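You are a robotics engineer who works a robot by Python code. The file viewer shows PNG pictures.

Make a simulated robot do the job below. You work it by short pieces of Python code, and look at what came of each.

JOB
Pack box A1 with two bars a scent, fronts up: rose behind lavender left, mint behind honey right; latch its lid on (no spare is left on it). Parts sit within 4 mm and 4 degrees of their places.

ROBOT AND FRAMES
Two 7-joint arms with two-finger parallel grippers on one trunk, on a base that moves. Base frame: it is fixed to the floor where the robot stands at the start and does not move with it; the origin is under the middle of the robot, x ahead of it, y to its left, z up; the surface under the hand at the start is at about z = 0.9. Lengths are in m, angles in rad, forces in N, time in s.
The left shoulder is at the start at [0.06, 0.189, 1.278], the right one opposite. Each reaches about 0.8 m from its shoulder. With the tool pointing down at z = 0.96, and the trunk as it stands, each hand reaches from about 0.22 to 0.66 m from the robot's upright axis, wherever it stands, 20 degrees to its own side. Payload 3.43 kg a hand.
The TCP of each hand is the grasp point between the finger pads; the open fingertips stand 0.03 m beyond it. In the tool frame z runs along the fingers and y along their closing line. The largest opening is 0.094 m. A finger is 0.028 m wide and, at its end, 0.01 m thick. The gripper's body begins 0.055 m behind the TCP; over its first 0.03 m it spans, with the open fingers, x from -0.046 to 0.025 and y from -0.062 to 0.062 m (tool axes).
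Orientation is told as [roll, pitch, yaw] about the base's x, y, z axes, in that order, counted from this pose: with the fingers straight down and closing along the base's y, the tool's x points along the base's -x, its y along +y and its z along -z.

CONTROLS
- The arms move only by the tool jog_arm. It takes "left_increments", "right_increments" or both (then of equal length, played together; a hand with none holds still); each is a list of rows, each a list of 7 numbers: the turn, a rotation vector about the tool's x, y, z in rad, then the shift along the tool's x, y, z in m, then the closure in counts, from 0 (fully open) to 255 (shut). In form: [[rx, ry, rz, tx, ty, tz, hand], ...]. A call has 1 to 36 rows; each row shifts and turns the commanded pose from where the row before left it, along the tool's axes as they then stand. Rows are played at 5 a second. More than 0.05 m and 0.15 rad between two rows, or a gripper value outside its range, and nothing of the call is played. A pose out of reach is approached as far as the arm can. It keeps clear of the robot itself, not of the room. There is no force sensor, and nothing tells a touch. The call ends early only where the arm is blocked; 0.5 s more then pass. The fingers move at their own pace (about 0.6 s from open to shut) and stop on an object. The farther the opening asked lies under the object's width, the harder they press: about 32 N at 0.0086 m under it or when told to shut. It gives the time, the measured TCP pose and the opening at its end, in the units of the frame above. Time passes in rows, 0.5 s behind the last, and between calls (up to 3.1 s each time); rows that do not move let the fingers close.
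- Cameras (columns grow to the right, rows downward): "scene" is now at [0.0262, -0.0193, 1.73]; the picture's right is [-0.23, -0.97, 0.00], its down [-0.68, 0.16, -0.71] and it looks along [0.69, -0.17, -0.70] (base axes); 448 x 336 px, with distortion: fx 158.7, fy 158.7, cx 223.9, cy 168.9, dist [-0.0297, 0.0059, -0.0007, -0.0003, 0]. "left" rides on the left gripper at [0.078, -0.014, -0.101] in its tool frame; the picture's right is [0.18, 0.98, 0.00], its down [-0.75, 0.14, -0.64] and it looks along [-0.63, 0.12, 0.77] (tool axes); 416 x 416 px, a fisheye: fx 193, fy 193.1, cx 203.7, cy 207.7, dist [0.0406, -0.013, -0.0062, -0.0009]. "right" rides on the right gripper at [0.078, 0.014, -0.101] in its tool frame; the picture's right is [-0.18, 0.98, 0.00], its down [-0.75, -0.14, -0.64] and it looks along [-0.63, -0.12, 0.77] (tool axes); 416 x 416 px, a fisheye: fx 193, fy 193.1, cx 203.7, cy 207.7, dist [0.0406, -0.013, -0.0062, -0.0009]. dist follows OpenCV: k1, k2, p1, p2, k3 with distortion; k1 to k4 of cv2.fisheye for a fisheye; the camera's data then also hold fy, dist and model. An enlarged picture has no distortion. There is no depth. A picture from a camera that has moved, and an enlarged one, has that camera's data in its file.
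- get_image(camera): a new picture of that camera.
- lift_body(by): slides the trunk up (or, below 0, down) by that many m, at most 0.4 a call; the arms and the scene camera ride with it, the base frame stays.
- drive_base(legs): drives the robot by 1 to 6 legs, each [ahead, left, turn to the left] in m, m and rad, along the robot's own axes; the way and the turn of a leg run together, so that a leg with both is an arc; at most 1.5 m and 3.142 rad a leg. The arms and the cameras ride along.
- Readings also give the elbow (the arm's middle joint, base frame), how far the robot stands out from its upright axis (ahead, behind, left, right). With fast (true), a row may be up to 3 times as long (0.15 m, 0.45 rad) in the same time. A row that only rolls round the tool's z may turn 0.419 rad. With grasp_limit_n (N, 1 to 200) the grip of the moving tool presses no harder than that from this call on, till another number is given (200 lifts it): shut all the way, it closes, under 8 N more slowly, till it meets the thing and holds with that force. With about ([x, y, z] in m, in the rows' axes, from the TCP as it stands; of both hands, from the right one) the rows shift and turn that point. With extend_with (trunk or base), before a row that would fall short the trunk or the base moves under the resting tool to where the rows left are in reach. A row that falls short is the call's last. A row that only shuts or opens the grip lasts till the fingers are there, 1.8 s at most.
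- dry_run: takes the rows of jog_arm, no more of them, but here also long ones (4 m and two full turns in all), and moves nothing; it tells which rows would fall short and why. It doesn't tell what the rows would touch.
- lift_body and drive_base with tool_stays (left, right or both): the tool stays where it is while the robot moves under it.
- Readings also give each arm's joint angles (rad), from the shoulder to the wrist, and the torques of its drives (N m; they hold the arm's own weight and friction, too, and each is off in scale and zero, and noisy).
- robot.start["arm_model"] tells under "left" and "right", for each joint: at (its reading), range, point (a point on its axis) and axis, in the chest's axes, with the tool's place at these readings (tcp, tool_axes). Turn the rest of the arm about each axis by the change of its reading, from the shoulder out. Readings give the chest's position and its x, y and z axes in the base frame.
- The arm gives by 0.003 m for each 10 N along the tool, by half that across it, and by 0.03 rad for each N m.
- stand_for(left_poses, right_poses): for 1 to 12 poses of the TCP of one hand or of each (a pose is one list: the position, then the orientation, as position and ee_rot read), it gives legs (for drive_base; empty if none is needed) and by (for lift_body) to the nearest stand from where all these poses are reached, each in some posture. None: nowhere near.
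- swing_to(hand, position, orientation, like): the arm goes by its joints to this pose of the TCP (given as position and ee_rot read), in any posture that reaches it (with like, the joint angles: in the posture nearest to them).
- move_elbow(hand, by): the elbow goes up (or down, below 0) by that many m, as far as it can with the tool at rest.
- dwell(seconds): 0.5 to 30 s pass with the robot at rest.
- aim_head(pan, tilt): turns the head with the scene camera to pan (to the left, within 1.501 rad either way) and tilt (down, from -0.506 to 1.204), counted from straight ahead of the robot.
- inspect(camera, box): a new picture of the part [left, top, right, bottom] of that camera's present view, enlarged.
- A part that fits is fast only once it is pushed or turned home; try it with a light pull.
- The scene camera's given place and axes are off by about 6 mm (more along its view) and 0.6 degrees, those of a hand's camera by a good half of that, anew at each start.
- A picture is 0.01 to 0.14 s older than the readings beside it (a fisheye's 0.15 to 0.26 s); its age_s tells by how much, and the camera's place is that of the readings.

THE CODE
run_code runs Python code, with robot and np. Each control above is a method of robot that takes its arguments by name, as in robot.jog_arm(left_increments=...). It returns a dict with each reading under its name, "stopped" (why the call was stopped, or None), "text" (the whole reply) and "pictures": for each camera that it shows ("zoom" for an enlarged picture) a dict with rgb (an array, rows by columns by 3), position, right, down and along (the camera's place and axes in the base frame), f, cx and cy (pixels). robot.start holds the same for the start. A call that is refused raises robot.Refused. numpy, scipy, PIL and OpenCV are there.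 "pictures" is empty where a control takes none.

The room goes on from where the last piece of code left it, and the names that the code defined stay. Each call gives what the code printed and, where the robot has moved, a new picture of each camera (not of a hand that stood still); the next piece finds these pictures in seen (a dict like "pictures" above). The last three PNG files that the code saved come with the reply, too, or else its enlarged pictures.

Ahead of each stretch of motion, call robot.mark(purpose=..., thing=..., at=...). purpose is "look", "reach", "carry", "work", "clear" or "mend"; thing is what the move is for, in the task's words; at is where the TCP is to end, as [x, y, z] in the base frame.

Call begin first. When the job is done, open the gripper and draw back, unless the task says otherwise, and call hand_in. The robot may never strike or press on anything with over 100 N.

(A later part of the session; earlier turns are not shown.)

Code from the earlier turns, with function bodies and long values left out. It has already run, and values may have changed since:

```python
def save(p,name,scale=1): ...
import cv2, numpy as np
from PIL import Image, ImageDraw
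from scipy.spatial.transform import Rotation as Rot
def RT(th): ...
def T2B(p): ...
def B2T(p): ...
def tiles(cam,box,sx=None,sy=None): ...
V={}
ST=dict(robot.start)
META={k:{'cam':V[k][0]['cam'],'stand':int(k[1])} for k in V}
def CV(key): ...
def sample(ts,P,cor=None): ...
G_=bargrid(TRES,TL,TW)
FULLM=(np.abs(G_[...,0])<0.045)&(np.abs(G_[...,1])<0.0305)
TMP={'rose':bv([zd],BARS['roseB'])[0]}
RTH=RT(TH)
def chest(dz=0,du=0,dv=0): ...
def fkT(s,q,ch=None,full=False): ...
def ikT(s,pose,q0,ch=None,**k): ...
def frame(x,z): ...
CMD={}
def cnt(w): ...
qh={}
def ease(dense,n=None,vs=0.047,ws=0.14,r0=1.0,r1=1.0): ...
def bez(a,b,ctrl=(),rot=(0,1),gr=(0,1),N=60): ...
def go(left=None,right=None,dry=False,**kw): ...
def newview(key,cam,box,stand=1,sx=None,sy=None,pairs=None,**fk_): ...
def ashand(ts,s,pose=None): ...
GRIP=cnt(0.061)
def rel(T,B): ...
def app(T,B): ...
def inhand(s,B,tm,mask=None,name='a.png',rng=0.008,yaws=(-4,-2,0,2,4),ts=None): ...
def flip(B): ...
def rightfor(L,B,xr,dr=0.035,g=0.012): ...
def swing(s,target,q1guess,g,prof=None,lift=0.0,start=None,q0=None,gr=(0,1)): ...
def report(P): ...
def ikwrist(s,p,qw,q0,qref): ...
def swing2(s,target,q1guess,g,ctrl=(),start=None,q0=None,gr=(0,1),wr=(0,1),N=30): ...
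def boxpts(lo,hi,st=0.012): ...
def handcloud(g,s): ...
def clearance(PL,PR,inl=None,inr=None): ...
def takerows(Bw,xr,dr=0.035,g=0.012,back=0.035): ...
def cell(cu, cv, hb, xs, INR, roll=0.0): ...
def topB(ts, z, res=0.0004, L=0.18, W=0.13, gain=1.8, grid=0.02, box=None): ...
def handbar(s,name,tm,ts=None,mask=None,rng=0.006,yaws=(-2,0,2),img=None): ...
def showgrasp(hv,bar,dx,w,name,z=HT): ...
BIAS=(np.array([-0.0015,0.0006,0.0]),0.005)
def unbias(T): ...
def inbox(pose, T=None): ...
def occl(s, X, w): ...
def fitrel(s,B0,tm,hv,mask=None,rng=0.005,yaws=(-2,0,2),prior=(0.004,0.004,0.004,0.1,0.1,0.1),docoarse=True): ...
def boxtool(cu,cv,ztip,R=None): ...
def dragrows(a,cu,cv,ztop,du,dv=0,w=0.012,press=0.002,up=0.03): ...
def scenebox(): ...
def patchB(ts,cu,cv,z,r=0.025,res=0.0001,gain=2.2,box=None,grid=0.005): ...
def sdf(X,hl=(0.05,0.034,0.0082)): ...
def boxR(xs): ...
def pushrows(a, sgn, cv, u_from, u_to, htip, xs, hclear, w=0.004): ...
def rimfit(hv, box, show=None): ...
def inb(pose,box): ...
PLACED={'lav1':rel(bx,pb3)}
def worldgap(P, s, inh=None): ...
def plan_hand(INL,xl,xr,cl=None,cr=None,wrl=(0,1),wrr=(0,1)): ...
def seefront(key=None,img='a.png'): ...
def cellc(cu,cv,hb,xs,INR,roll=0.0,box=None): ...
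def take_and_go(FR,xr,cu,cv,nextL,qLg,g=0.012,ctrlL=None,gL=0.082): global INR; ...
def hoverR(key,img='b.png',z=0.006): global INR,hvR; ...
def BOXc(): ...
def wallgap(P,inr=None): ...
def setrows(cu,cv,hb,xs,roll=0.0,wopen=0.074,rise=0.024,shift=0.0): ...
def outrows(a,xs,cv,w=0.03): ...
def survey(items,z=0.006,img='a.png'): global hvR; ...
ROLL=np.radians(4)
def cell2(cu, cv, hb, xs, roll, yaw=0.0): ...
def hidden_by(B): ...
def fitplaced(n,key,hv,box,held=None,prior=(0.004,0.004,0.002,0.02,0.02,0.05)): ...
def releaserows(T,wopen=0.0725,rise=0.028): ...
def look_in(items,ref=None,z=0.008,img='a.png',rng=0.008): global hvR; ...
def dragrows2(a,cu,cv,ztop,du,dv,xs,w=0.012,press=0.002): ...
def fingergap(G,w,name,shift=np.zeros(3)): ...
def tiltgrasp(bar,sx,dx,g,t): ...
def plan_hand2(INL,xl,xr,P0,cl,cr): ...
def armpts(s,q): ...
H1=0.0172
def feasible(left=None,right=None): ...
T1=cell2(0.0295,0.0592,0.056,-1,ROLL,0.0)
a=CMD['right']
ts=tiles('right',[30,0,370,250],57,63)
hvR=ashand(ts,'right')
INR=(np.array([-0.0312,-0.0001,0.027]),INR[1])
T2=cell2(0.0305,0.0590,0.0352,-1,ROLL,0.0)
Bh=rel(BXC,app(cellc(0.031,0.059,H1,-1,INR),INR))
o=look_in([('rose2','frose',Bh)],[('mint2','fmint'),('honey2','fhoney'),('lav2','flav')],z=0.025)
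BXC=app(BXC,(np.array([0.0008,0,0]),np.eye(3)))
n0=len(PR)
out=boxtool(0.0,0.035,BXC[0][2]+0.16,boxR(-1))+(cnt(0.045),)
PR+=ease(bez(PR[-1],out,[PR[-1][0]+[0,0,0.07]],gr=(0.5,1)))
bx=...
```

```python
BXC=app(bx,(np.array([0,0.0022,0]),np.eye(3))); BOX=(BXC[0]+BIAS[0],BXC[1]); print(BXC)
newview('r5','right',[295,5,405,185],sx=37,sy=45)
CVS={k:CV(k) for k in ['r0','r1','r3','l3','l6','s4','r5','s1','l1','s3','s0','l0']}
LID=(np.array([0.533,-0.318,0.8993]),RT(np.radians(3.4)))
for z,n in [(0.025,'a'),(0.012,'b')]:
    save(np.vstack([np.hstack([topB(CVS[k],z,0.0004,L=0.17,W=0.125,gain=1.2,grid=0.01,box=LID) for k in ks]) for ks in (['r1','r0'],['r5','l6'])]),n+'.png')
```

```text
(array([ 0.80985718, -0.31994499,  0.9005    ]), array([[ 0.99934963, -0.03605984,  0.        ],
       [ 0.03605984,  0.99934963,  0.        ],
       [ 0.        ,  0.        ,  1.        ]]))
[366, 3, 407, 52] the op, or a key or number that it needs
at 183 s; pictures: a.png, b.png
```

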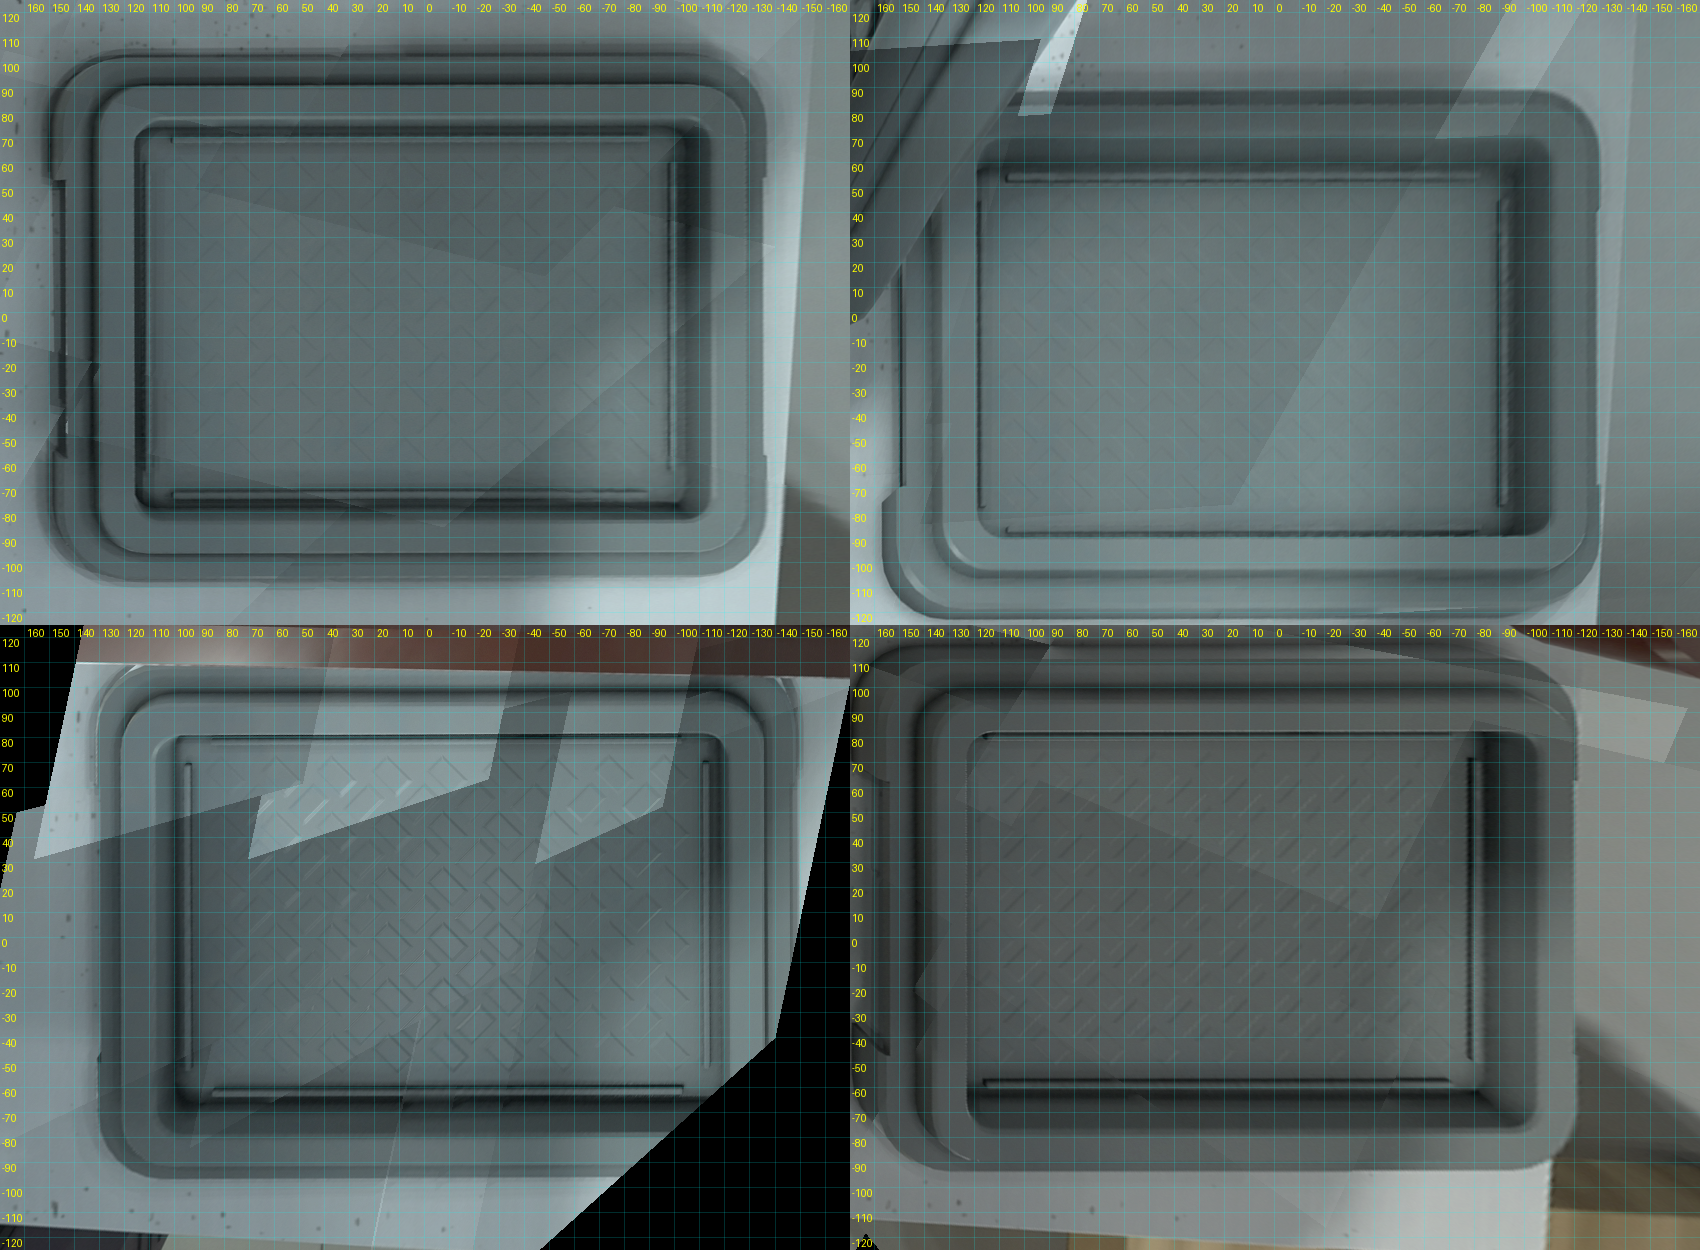

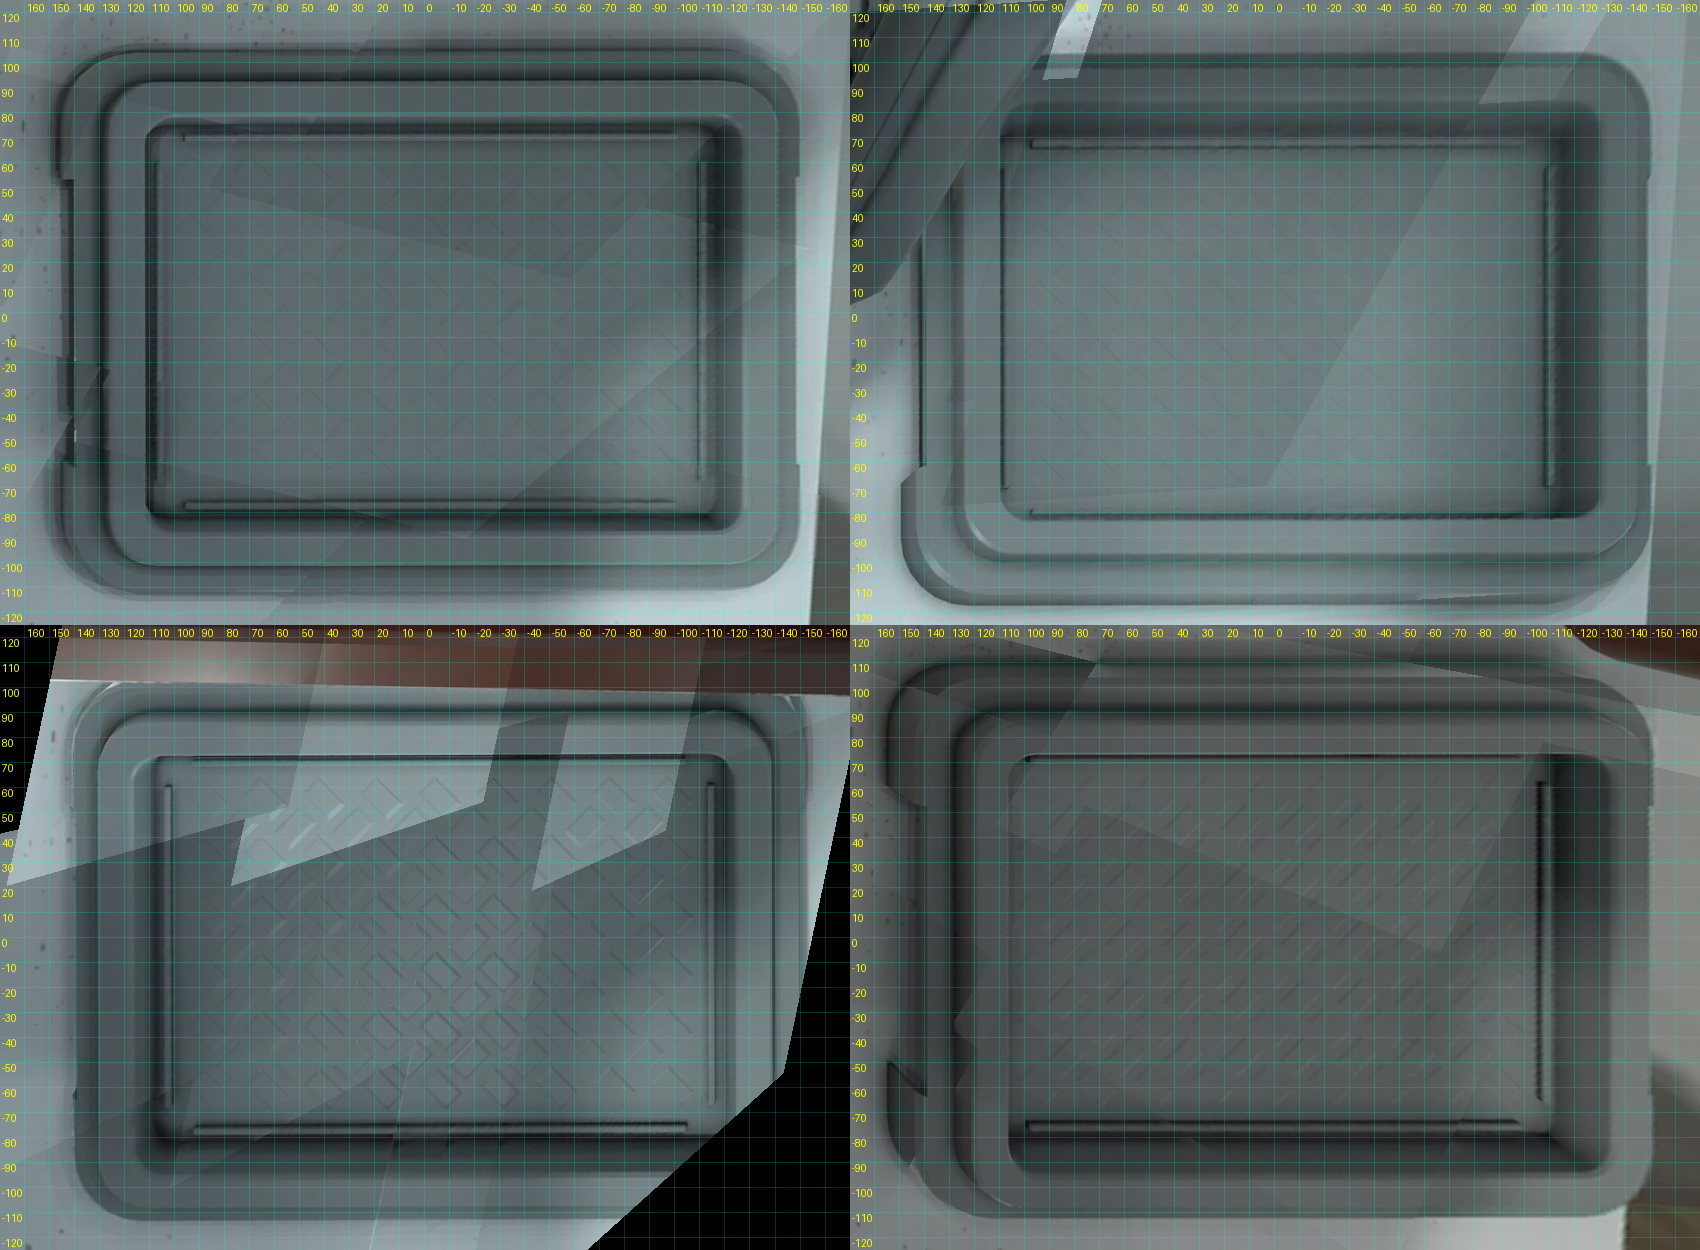

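```python
BOX0=(np.array([0.8076,-0.322,0.8993]),RT(np.radians(2.5)))
def planeview(ts,box,o,ex,ey,W,Hh,res=0.0002,gain=1.5,grid=0.005,lab=(0,1)):
    # picture on the plane o + a*ex + b*ey of a frame; a to the right, b up
    A,Bq=np.meshgrid(np.arange(-W,W,res)[:int(round(2*W/res))],np.arange(Hh,-Hh,-res)[:int(round(2*Hh/res))]); o,ex,ey=map(np.array,(o,ex,ey))
    im=sample(ts,T2B((o+A[...,None]*ex+Bq[...,None]*ey)@box[1].T+box[0])); im=(255*(im/255.)**(1/gain)).astype(np.uint8); I=Image.fromarray(im); d=ImageDraw.Draw(I,'RGBA')
    ia=np.abs(ex).argmax(); ib=np.abs(ey).argmax()
    for t in np.arange(-0.3,0.3,grid):
        a=(t-o[ia])/ex[ia]; b=(t-o[ib])/ey[ib]; big=abs(round(t/grid))%2==0
        if abs(a)<W: d.line([((a+W)/res,0),((a+W)/res,I.height)],fill=(0,255,255,60 if big else 25)); big and d.text(((a+W)/res+2,2),'%d'%round(t*1e3),fill=(255,255,0))
        if abs(b)<Hh: d.line([(0,(Hh-b)/res),(I.width,(Hh-b)/res)],fill=(0,255,255,60 if big else 25)); big and d.text((2,(Hh-b)/res),'%d'%round(t*1e3),fill=(255,255,0))
    return np.array(I)
ims=[planeview(CVS[k],BOX0,(0,0.165,0.118),(1,0,0),(0,0,1),0.085,0.03) for k in ['l3','l1']]
ims+=[planeview(CVS[k],BOX0,(0,0.15,0.115),(1,0,0),(0,1,0),0.085,0.03) for k in ['r1','s3']]
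ims+=[np.hstack([planeview(CVS[k],BOX0,(u,0.155,0.118),(0,-1,0),(0,0,1),0.0425,0.03) for u in (-0.051,0.053)]) for k in ['r1','l1']]
save(np.vstack([np.hstack(ims[i:i+2]) for i in (0,2,4)]),'a.png')
z=robot.inspect(camera='scene',box=[10,280,90,336])['pictures']['zoom']; save((255*(z['rgb']/255.)**(1/1.4)).astype(np.uint8),'b.png',2)
```

```text
at 183 s; pictures: a.png, b.png
```

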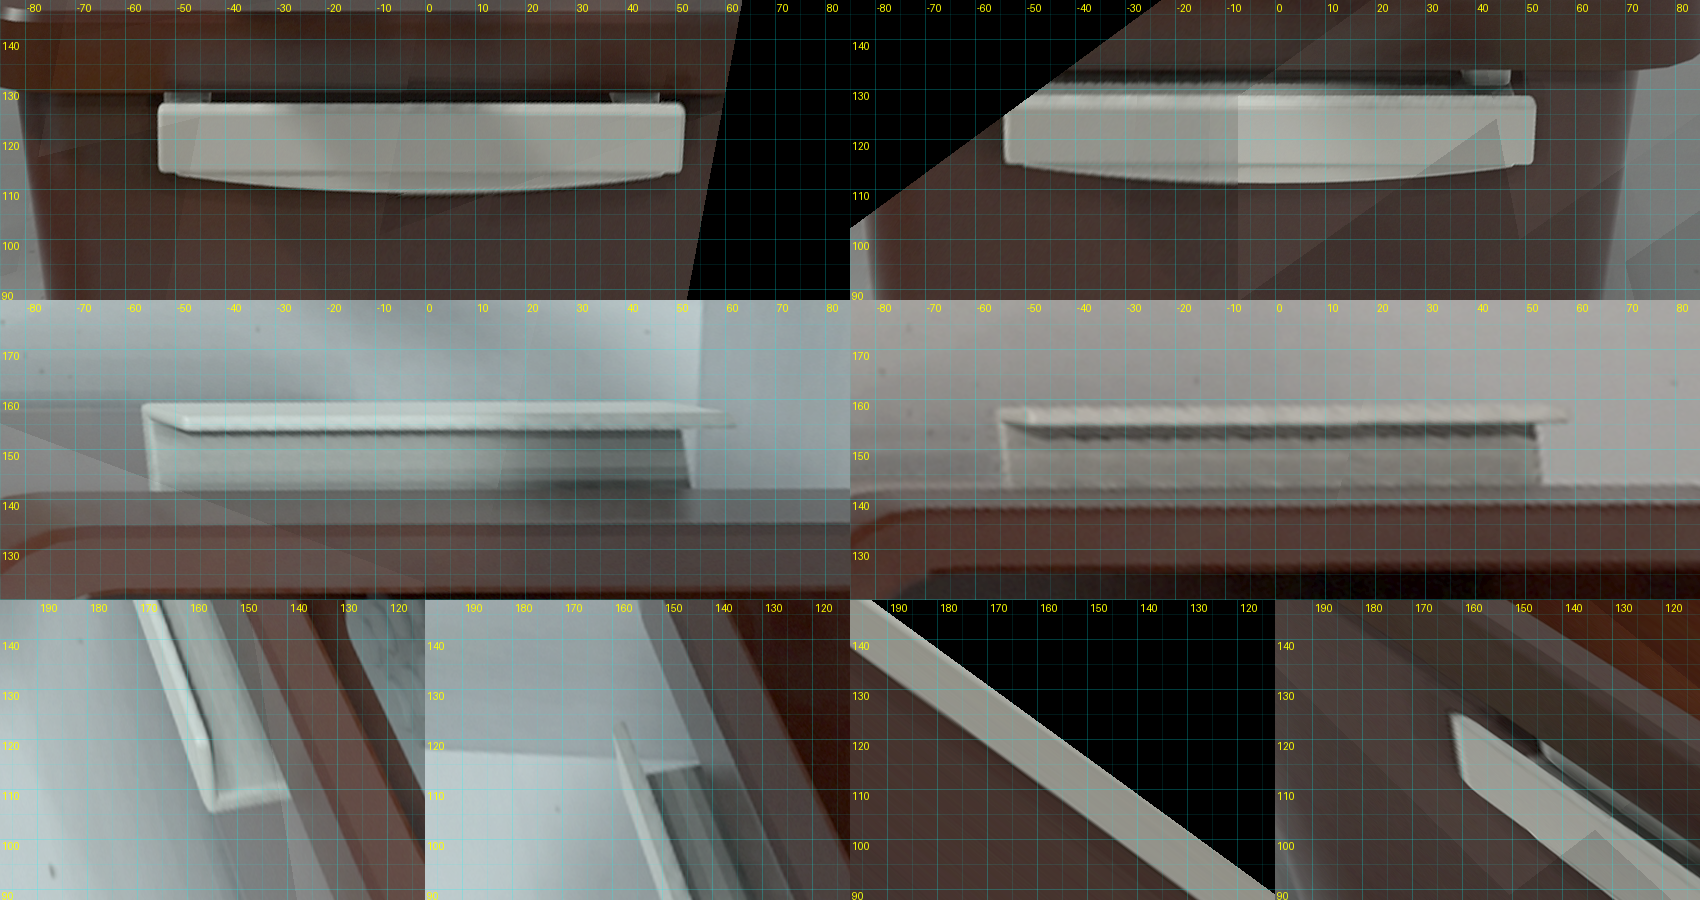

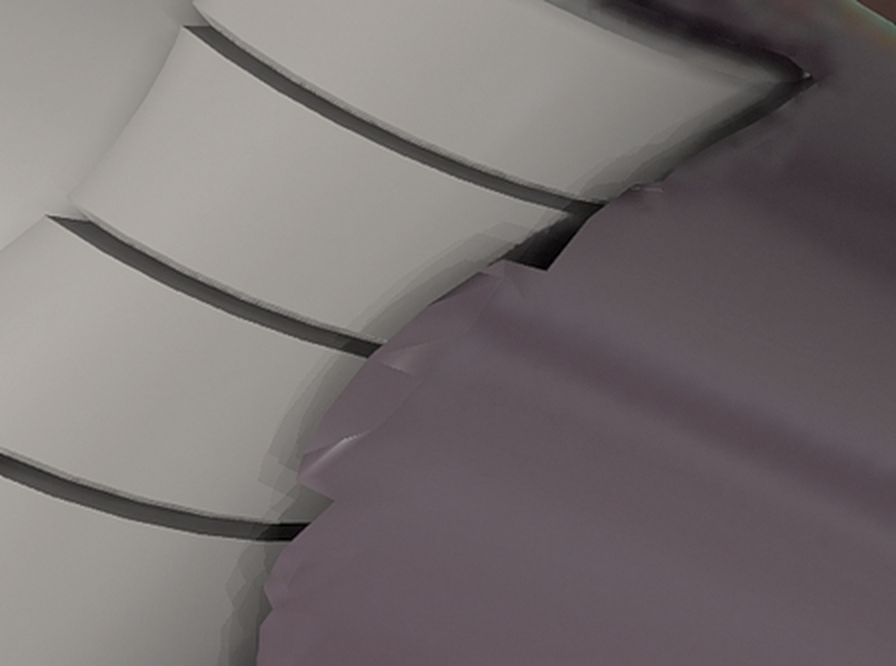

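```python
s=robot.get_image(camera='scene')['pictures']['scene']; save(s,'a.png',2.5)
r_=robot.get_image(camera='right')['pictures']['right']; save(r_,'b.png',2)
print(ST['text'])
```

```text
time: 183.4
left_position: [0.7617, 0.3125, 1.2021]
left_ee_rot: [0.0, -0.002, -1.575]
left_gripper_width: 0.0914
left_joint angles: [0.908, 0.74, -0.232, 1.918, 0.003, 0.716, -2.18]
left_joint torques: [-0.32, -12.4, -8.71, -2.97, -0.14, -0.16, 0.05]
left_elbow: [0.5914, 0.1971, 1.5885]
right_position: [0.6753, -0.5245, 1.0921]
right_ee_rot: [0.003, 0.003, 1.299]
right_gripper_width: 0.0455
right_joint angles: [0.262, 0.857, 0.143, 1.587, -0.003, 0.555, -1.864]
right_joint torques: [-0.66, -17.81, -7.85, -4.19, -0.1, 0.04, -0.04]
right_elbow: [0.5289, -0.4301, 1.5116]
right joints allow a turn about the tool's z of: [4.887, -1.047]
trunk travel left (down, up): [-0.922, 0.068]
robot x, y, heading: [0.3016, -0.0844, -0.307]
stands out: [0.542, 0.243, 0.616, 0.408]
chest position: [0.3012, -0.0862, 1.3494]
chest axes: [[0.9531, -0.3027, -0.0019], [0.3027, 0.9531, -0.0006], [0.002, 0.0, 1.0]]
head pan, tilt: [-0.234, 0.778]
at 183 s; pictures: a.png, b.png
```

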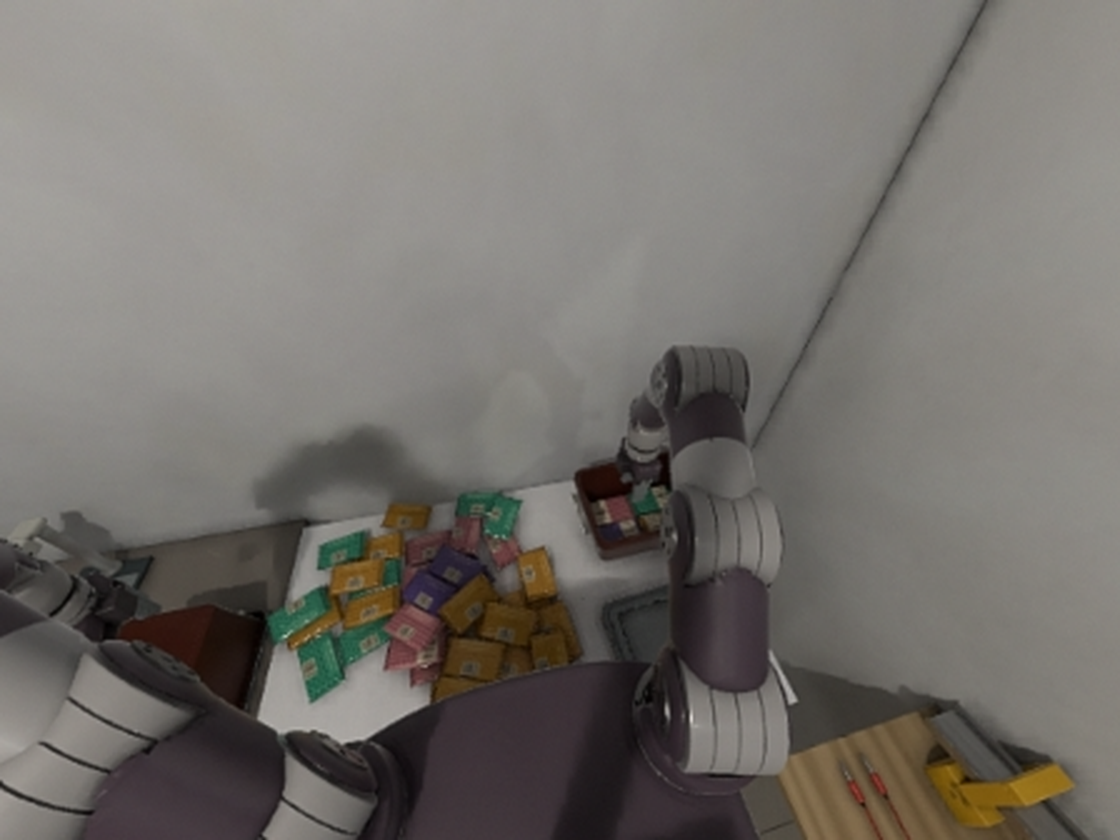

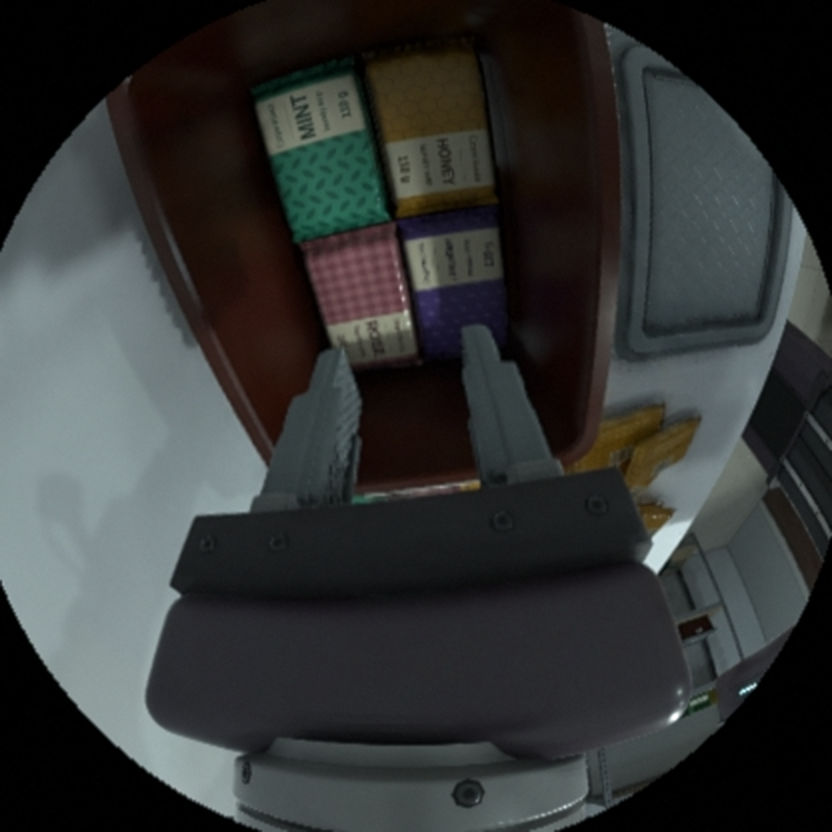

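```python
for k in V: 
    p=CV(k)[0]; print(k,len(V[k]),B2T(p['position']).round(3),(RTH.T@p['along']).round(2),META[k]['stand'])
ts=ashand(tiles('right',[300,10,410,190],40,40),'right')
save(topB(ts,0.011,res=0.0004,L=0.17,W=0.13,box=LID,gain=1.6),'a.png')
save(topB(CV('r1'),0.011,res=0.0004,L=0.17,W=0.13,box=LID,gain=1.6),'b.png')
save(topB(CV('r3'),0.011,res=0.0004,L=0.17,W=0.13,box=LID,gain=1.6),'c.png')
```

```text
s0 4 [ 0.036 -0.015  1.723] [ 0.7   0.05 -0.71] 0
l0 20 [0.322 0.329 1.219] [ 0.56  0.31 -0.77] 0
r0 22 [ 0.267 -0.006  1.216] [ 0.64  0.08 -0.77] 0
s1 9 [ 0.34  -0.014  1.803] [ 0.68 -0.16 -0.71] 1
l1 32 [0.719 0.227 1.299] [ 0.63  0.12 -0.77] 1
r1 40 [ 0.565 -0.075  1.296] [ 0.63 -0.12 -0.77] 1
l2 35 [0.743 0.346 1.127] [ 0.31 -0.58 -0.75] 1
l3 15 [0.755 0.12  1.159] [-0.63 -0.77  0.12] 1
s2 9 [ 0.34  -0.015  1.803] [ 0.68 -0.16 -0.71] 1
r2 17 [ 0.801 -0.126  1.157] [-0.64  0.76  0.11] 1
r3 35 [ 0.762 -0.369  1.201] [ 0.1   0.64 -0.76] 1
s3 4 [ 0.341 -0.015  1.807] [ 0.68 -0.16 -0.71] 1
l4 20 [0.747 0.41  1.108] [ 0.28 -0.6  -0.75] 1
r4 25 [ 0.766 -0.349  1.08 ] [ 0.1   0.64 -0.76] 1
l5 24 [0.652 0.144 1.114] [ 0.13  0.53 -0.84] 1
l6 24 [0.752 0.119 1.158] [-0.63 -0.77  0.12] 1
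s4 6 [ 0.339 -0.01   1.804] [ 0.68 -0.16 -0.71] 1
r5 11 [ 0.79  -0.374  1.195] [ 0.09  0.63 -0.77] 1
[371, 8, 412, 48] the op, or a key or number that it needs
at 183 s; pictures: a.png, b.png, c.png
```

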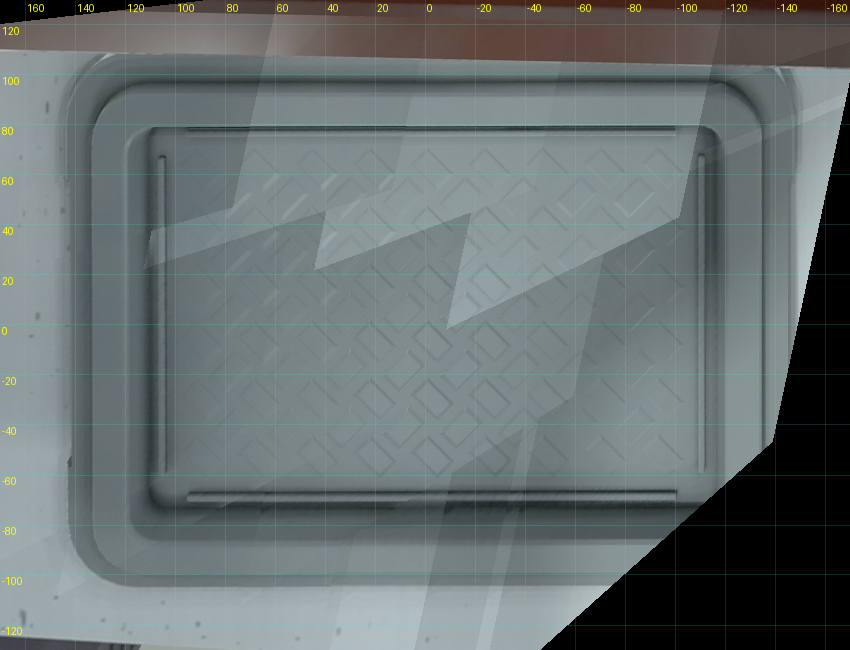

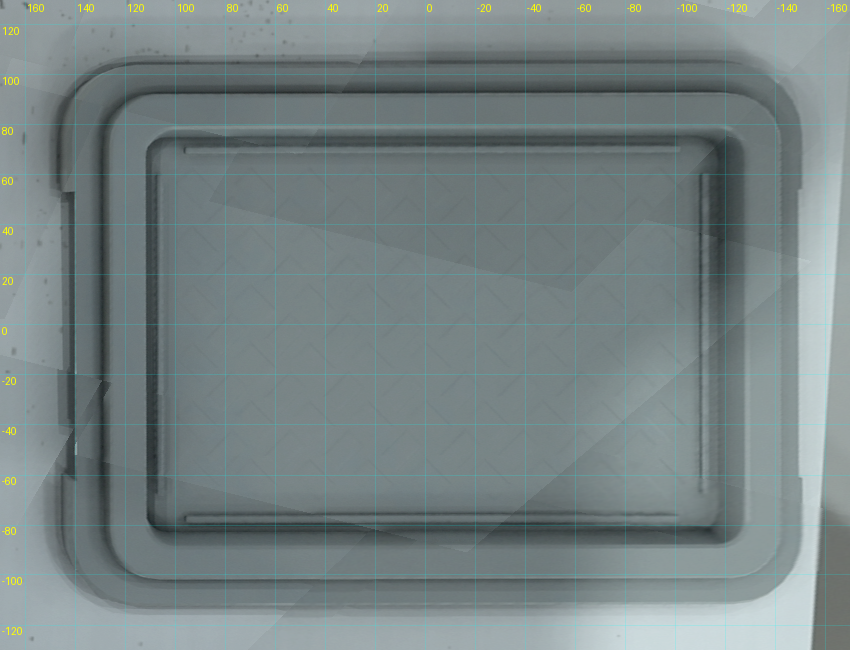

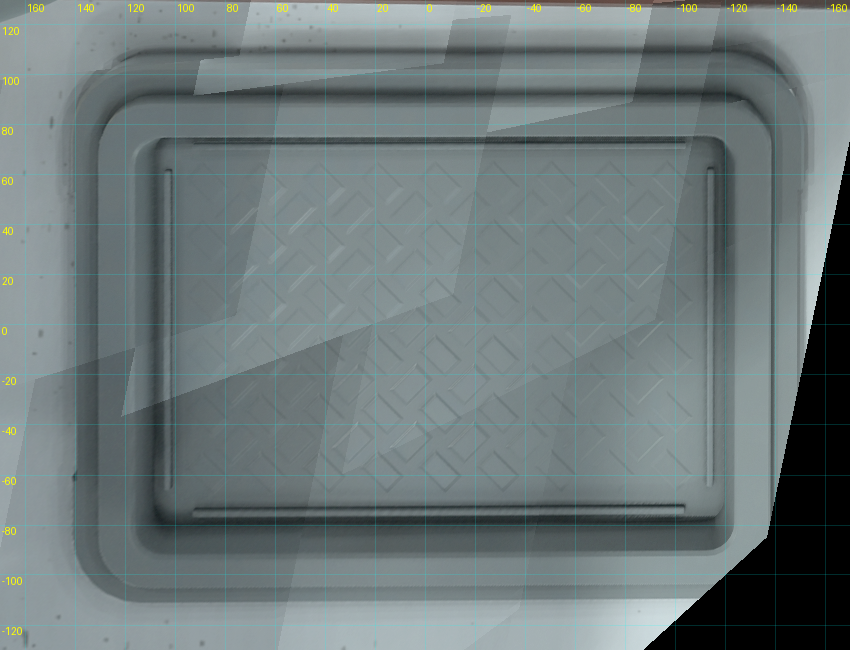

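```python
def vcam(ts,target,fov=0.25,N=900,gain=1.6,up=(0,0,1),H=None):
    # virtual pinhole picture from the tiles' place toward target (T frame)
    c=B2T(ts[0]['position']); a=np.array(target)-c; D=np.linalg.norm(a); a/=D; r=np.cross(a,up); r/=np.linalg.norm(r); d=np.cross(a,r); H=H or N
    f=N/2/np.tan(fov); x,y=np.meshgrid((np.arange(N)-N/2)/f,(np.arange(H)-H/2)/f)
    P=c+(a+x[...,None]*r+y[...,None]*d)*D; im=sample(ts,T2B(P)); im=(255*(im/255.)**(1/gain)).astype(np.uint8)
    def pj(X):
        X=np.asarray(X)-c; return np.stack([(X@r)/(X@a)*f+N/2,(X@d)/(X@a)*f+H/2],-1)
    return im,pj
L0=app(BOX0,(np.array([0,0.15,0.115]),np.eye(3)))[0]
for k,n in (('l3','a.png'),('r1','b.png'),('r2','c.png')):
    try:
        im,pj=vcam(CV(k),L0,fov=0.28,N=1000,H=700); save(im,n)
    except Exception as e: print(k,e)
```

```text
at 183 s; pictures: a.png, b.png, c.png
```

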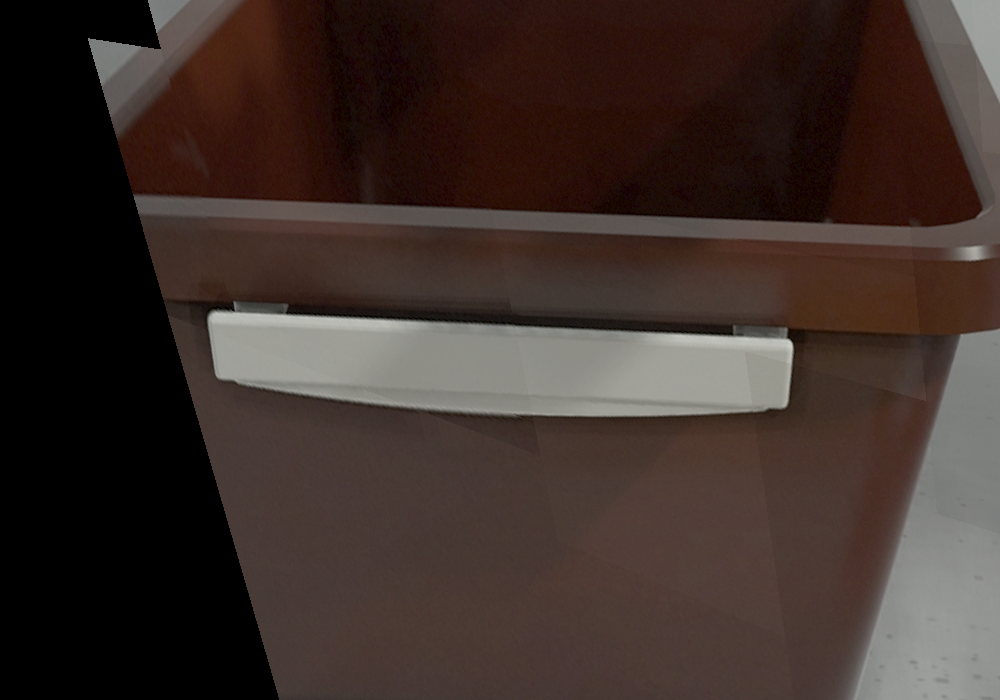

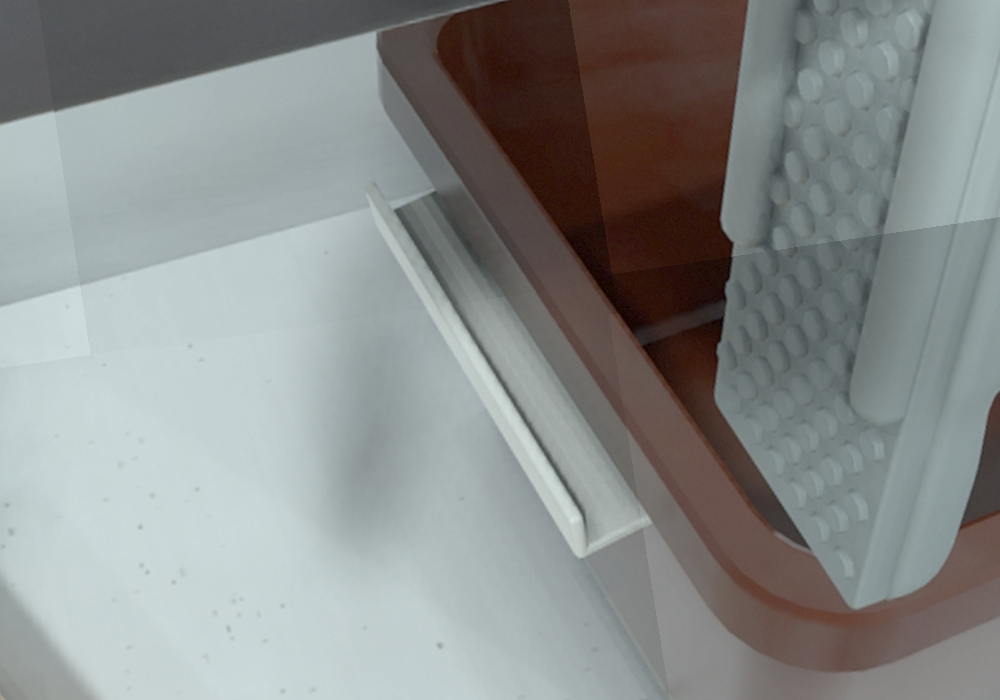

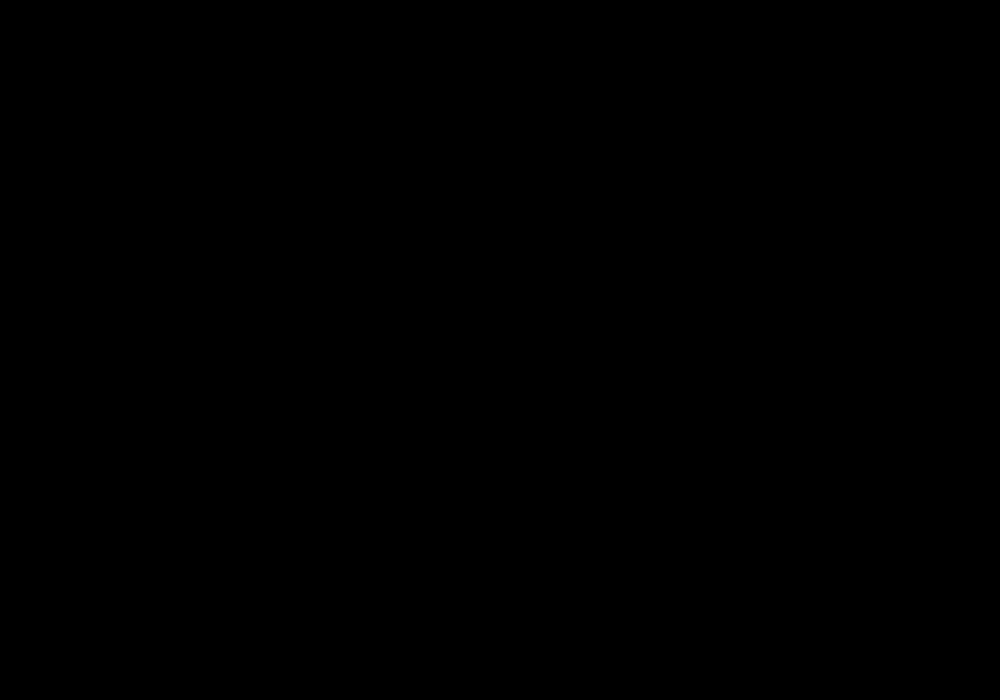

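```python
for s in ('left','right'):
    m=robot.start['arm_model'][s]; print(s,[j['range'] for j in m['joints']] if 'joints' in m else m)
    o=fkT(s,ST[s+'_joint angles'],full=True); print(o[0].round(3)); print(o[2].round(3))
print(qh)
```

```text
left {'at': [0.09198, 0.61418, 0.02775, 1.77797, 0.0, 0.721, -0.09215], 'range': [[-2.25147, 2.25147], [-0.31416, 2.70526], [-0.45379, 1.65806], [0.03491, 2.56563], [-2.86234, 2.86234], [-2.00713, 0.95993], [-3.00197, 3.00197]], 'point': [[0.0582, 0.1884, -0.0994], [0.058, 0.1884, 0.0006], [0.1489, 0.1967, 0.1305], [0.271, 0.208, 0.237], [0.354, 0.2157, 0.1951], [0.4752, 0.2269, 0.0572], [0.4753, 0.2269, -0.0128]], 'axis': [[-0.0016, -0.0004, 1.0], [-0.0919, 0.9958, 0.0002], [-0.0919, 0.9958, 0.0002], [-0.0919, 0.9958, 0.0002], [-0.659, -0.061, 0.7496], [-0.092, 0.9958, 0.0002], [-0.0022, -0.0004, 1.0]], 'slides': [False, False, False, False, False, False, False], 'tcp': [0.4756, 0.227, -0.1478], 'tool_axes': [[-1.0, 0.0001, -0.0022], [0.0001, 1.0, 0.0004], [0.0022, 0.0004, -1.0]], 'A': array([[-1.59999782e-03, -3.99999456e-04,  9.99998640e-01],
       [-9.18970920e-02,  9.95768489e-01,  1.99993671e-04],
       [-9.18970920e-02,  9.95768489e-01,  1.99993671e-04],
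       [-9.18970920e-02,  9.95768489e-01,  1.99993671e-04],
       [-6.59032241e-01, -6.10029843e-02,  7.49636673e-01],
       [-9.19962430e-02,  9.95759334e-01,  1.99991833e-04],
       [-2.19999450e-03, -3.99999000e-04,  9.99997500e-01]]), 'P': array([[ 0.0582,  0.1884, -0.0994],
       [ 0.058 ,  0.1884,  0.0006],
       [ 0.1489,  0.1967,  0.1305],
       [ 0.271 ,  0.208 ,  0.237 ],
       [ 0.354 ,  0.2157,  0.1951],
       [ 0.4752,  0.2269,  0.0572],
       [ 0.4753,  0.2269, -0.0128]]), 'q0': array([ 0.09198,  0.61418,  0.02775,  1.77797,  0.     ,  0.721  ,
       -0.09215]), 'rng': array([[-2.25147,  2.25147],
       [-0.31416,  2.70526],
       [-0.45379,  1.65806],
       [ 0.03491,  2.56563],
       [-2.86234,  2.86234],
       [-2.00713,  0.95993],
       [-3.00197,  3.00197]]), 'R': array([[-9.99997575e-01,  9.95597512e-05,  2.20001449e-03],
       [ 1.00439748e-04,  9.99999915e-01,  3.99888998e-04],
       [-2.19997449e-03,  4.00108998e-04, -9.99997500e-01]])}
[0.629 0.529 1.201]
[[0.371 0.199 1.25 ]
 [0.371 0.199 1.35 ]
 [0.436 0.283 1.467]
 [0.502 0.368 1.589]
 [0.553 0.434 1.546]
 [0.627 0.529 1.407]
 [0.627 0.529 1.337]]
right {'at': [-0.30247, 0.19478, 0.34627, 2.17433, -0.00052, 0.42569, 0.30281], 'range': [[-2.25147, 2.25147], [-0.31416, 2.70526], [-0.45379, 1.65806], [0.03491, 2.56563], [-2.86234, 2.86234], [-2.00713, 0.95993], [-3.00197, 3.00197]], 'point': [[0.0582, -0.1892, -0.0996], [0.058, -0.1893, 0.0004], [0.0871, -0.1802, 0.1562], [0.1933, -0.147, 0.2746], [0.2577, -0.1269, 0.2103], [0.3306, -0.1042, 0.0429], [0.3307, -0.1042, -0.0271]], 'axis': [[0.0016, 0.0004, -1.0], [-0.298, 0.9546, -0.0001], [-0.298, 0.9546, -0.0001], [-0.298, 0.9546, -0.0001], [0.3961, 0.1235, -0.9099], [-0.2984, 0.9544, -0.0003], [0.0021, 0.0003, -1.0]], 'slides':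 [False, False, False, False, False, False, False], 'tcp': [0.331, -0.1041, -0.1621], 'tool_axes': [[-1.0, -0.0002, -0.0021], [-0.0002, 1.0, 0.0003], [0.0021, 0.0003, -1.0]], 'A': array([[ 1.59999782e-03,  3.99999456e-04, -9.99998640e-01],
       [-2.97990290e-01,  9.54568896e-01, -9.99967417e-05],
       [-2.97990290e-01,  9.54568896e-01, -9.99967417e-05],
       [-2.97990290e-01,  9.54568896e-01, -9.99967417e-05],
       [ 3.96087034e-01,  1.23495957e-01, -9.09870216e-01],
       [-2.98411637e-01,  9.54437219e-01, -3.00011699e-04],
       [ 2.09999528e-03,  2.99999325e-04, -9.99997750e-01]]), 'P': array([[ 0.0582, -0.1892, -0.0996],
       [ 0.058 , -0.1893,  0.0004],
       [ 0.0871, -0.1802,  0.1562],
       [ 0.1933, -0.147 ,  0.2746],
       [ 0.2577, -0.1269,  0.2103],
       [ 0.3306, -0.1042,  0.0429],
       [ 0.3307, -0.1042, -0.0271]]), 'q0': array([-3.02470e-01,  1.94780e-01,  3.46270e-01,  2.17433e+00,
       -5.20000e-04,  4.25690e-01,  3.02810e-01]), 'rng': array([[-2.25147,  2.25147],
       [-0.31416,  2.70526],
       [-0.45379,  1.65806],
       [ 0.03491,  2.56563],
       [-2.86234,  2.86234],
       [-2.00713,  0.95993],
       [-3.00197,  3.00197]]), 'R': array([[-9.99997775e-01, -2.00314545e-04,  2.09996523e-03],
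       [-1.99684547e-04,  9.99999935e-01,  3.00209318e-04],
       [-2.10002523e-03,  2.99789320e-04, -9.99997750e-01]])}
[ 0.803 -0.293  1.093]
[[ 0.372 -0.179  1.25 ]
 [ 0.372 -0.179  1.35 ]
 [ 0.488 -0.21   1.454]
 [ 0.635 -0.249  1.51 ]
 [ 0.708 -0.268  1.455]
 [ 0.801 -0.293  1.299]
 [ 0.801 -0.293  1.229]]
{('left', 1): array([ 0.25485296,  0.98858091,  0.39182901,  1.7350201 , -1.82872067,
       -1.57765385, -1.54592859]), ('left', -1): array([ 0.25485889,  0.99570188,  0.37770365,  1.74445117, -1.82873306,
       -1.57703743,  1.59330367]), ('right', 1): array([ 0.32007569,  0.99477279,  0.38354537,  1.72194408, -1.88751483,
       -1.5835733 , -1.53215452]), ('right', -1): array([ 0.32010746,  1.00242397,  0.36960579,  1.73088824, -1.88756903,
       -1.58274937,  1.60690006])}
at 183 s; pictures: none, as the robot has not moved
```

```python
def latchR(s,psi,alpha,roll=0):
    sg=1 if s=='left' else -1; psi=np.radians(psi); a=np.radians(alpha)
    d=np.array([np.tan(psi),-sg,-1/np.tan(a)]); d/=np.linalg.norm(d)
    return BXC[1]@frame([0,0,1],d)@Rot.from_rotvec([0,0,np.radians(roll)]).as_matrix()
def latchpose(s,R,v,h,u=0.0):
    # the upper corner of the shut fingers' tip at |v|,h of the box
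    sg=1 if s=='left' else -1; c=BXC[0]+BXC[1]@np.array([u,sg*v,h]); return (c-R@np.array([0.014,0,0.03]),R)
for dv in (0,-0.12):
  for s in ('left','right'):
    for psi in (0,20,35,50,60):
        R=latchR(s,psi,62); P=latchpose(s,R,0.155,0.10); best=None
        for dz in (0,-0.08):
          for j5 in (-1.8,1.8):
            for j6 in (-1.2,):
                q,e1,e2=ikT(s,P,[0.3,1.0,0.3,1.4,j5,j6,-1.5 if j5<0 else 1.5],ch=chest(dz=dz,dv=dv))
                if e1<0.002 and e2<0.01: print(dv,s,psi,dz,q.round(2),'elbow',fkT(s,q,ch=chest(dz=dz,dv=dv),full=True)[2][[3,5]].round(2).tolist())
```

```text
0 left 0 0 [-0.34  1.31  0.42  0.97 -1.45 -0.97 -2.65] elbow [[0.66, 0.1, 1.33], [0.79, 0.05, 1.1]]
0 left 0 -0.08 [-0.34  1.04  0.47  1.17 -1.48 -0.97 -2.61] elbow [[0.65, 0.1, 1.33], [0.79, 0.05, 1.1]]
0 left 20 0 [-0.44  1.16  0.6   1.17 -0.84 -0.96 -2.96] elbow [[0.64, 0.07, 1.35], [0.72, 0.04, 1.09]]
0 left 20 0 [-0.44  1.06  0.83  0.97  2.26  0.91  0.24] elbow [[0.62, 0.08, 1.34], [0.72, 0.04, 1.09]]
0 left 20 -0.08 [-0.44  0.88  0.63  1.37 -0.87 -0.92 -2.92] elbow [[0.63, 0.08, 1.35], [0.72, 0.04, 1.09]]
0 left 20 -0.08 [-0.44  0.77  0.87  1.17  2.23  0.88  0.29] elbow [[0.61, 0.09, 1.34], [0.72, 0.04, 1.09]]
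0 left 35 0 [-0.56  0.89  1.35  0.55 -0.46 -0.83 -2.97] elbow [[0.56, 0.08, 1.32], [0.67, 0.01, 1.08]]
0 left 35 -0.08 [-0.56  0.56  1.31  0.92 -0.46 -0.83 -2.97] elbow [[0.56, 0.08, 1.32], [0.67, 0.01, 1.08]]
0 left 60 0 [-0.85  1.03  1.45  0.26  0.43 -0.94  2.97] elbow [[0.51, 0.04, 1.28], [0.6, -0.06, 1.05]]
0 left 60 -0.08 [-0.85  0.61  1.53  0.6   0.43 -0.94  2.97] elbow [[0.51, 0.04, 1.28], [0.6, -0.06, 1.05]]
0 right 50 -0.08 [ 1.03  1.5   0.12  0.77 -1.93 -1.45 -2.4 ] elbow [[0.54, -0.45, 1.24], [0.64, -0.63, 1.06]]
0 right 60 0 [ 1.04  1.72  0.13  0.67 -1.75 -1.38 -2.51] elbow [[0.52, -0.44, 1.25], [0.62, -0.6, 1.05]]
0 right 60 -0.08 [ 1.04  1.36  0.28  0.94 -1.73 -1.37 -2.56] elbow [[0.53, -0.45, 1.26], [0.62, -0.6, 1.05]]
-0.12 left 0 0 [-0.07  1.24  0.48  1.08 -1.65 -1.08 -2.75] elbow [[0.67, 0.06, 1.34], [0.79, 0.05, 1.1]]
-0.12 left 0 -0.08 [-0.07  0.98  0.51  1.28 -1.67 -1.08 -2.71] elbow [[0.66, 0.06, 1.34], [0.79, 0.05, 1.1]]
-0.12 left 20 0 [-0.13  1.    0.88  1.1  -1.15 -1.03 -2.97] elbow [[0.64, 0.05, 1.36], [0.72, 0.04, 1.09]]
-0.12 left 20 0 [-0.13  0.82  1.57  0.28  1.8   0.93  0.52] elbow [[0.57, 0.05, 1.32], [0.72, 0.04, 1.09]]
-0.12 left 20 -0.08 [-0.13  0.79  0.73  1.45 -1.15 -1.03 -2.97] elbow [[0.64, 0.05, 1.35], [0.72, 0.04, 1.09]]
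-0.12 left 20 -0.08 [-0.13  0.43  1.54  0.69  1.8   0.93  0.52] elbow [[0.57, 0.05, 1.32], [0.72, 0.04, 1.09]]
-0.12 left 35 0 [-0.22  0.76  1.47  0.69 -0.78 -1.   -2.97] elbow [[0.58, 0.03, 1.34], [0.67, 0.01, 1.08]]
-0.12 left 35 -0.08 [-0.22  0.45  1.38  1.09 -0.78 -1.   -2.97] elbow [[0.58, 0.03, 1.34], [0.67, 0.01, 1.08]]
-0.12 left 35 -0.08 [-0.22  0.35  1.6   0.88  2.31  0.93  0.25] elbow [[0.55, 0.04, 1.33], [0.67, 0.01, 1.08]]
-0.12 right 20 0 [ 0.8   1.91 -0.13  0.43 -2.22 -1.63 -2.35] elbow [[0.58, -0.51, 1.23], [0.75, -0.68, 1.09]]
-0.12 right 20 -0.08 [ 0.8   1.45  0.1   0.8  -2.23 -1.56 -2.45] elbow [[0.59, -0.53, 1.26], [0.75, -0.68, 1.09]]
-0.12 right 35 0 [ 0.85  1.54  0.21  0.82 -2.01 -1.36 -2.58] elbow [[0.58, -0.53, 1.29], [0.69, -0.66, 1.08]]
-0.12 right 35 -0.08 [ 0.85  1.24  0.29  1.05 -2.01 -1.36 -2.59] elbow [[0.58, -0.53, 1.29], [0.69, -0.66, 1.08]]
-0.12 right 50 0 [ 0.88  1.39  0.41  0.99 -1.72 -1.28 -2.78] elbow [[0.57, -0.53, 1.31], [0.65, -0.63, 1.06]]
-0.12 right 50 -0.08 [ 0.88  1.1   0.48  1.21 -1.73 -1.28 -2.77] elbow [[0.56, -0.53, 1.31], [0.65, -0.63, 1.06]]
-0.12 right 60 0 [ 0.88  1.34  0.53  1.06 -1.5  -1.29 -2.92] elbow [[0.56, -0.53, 1.31], [0.62, -0.6, 1.05]]
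-0.12 right 60 -0.08 [ 0.88  1.04  0.6   1.28 -1.5  -1.29 -2.91] elbow [[0.56, -0.52, 1.3], [0.62, -0.6, 1.05]]
at 183 s; pictures: none, as the robot has not moved
```

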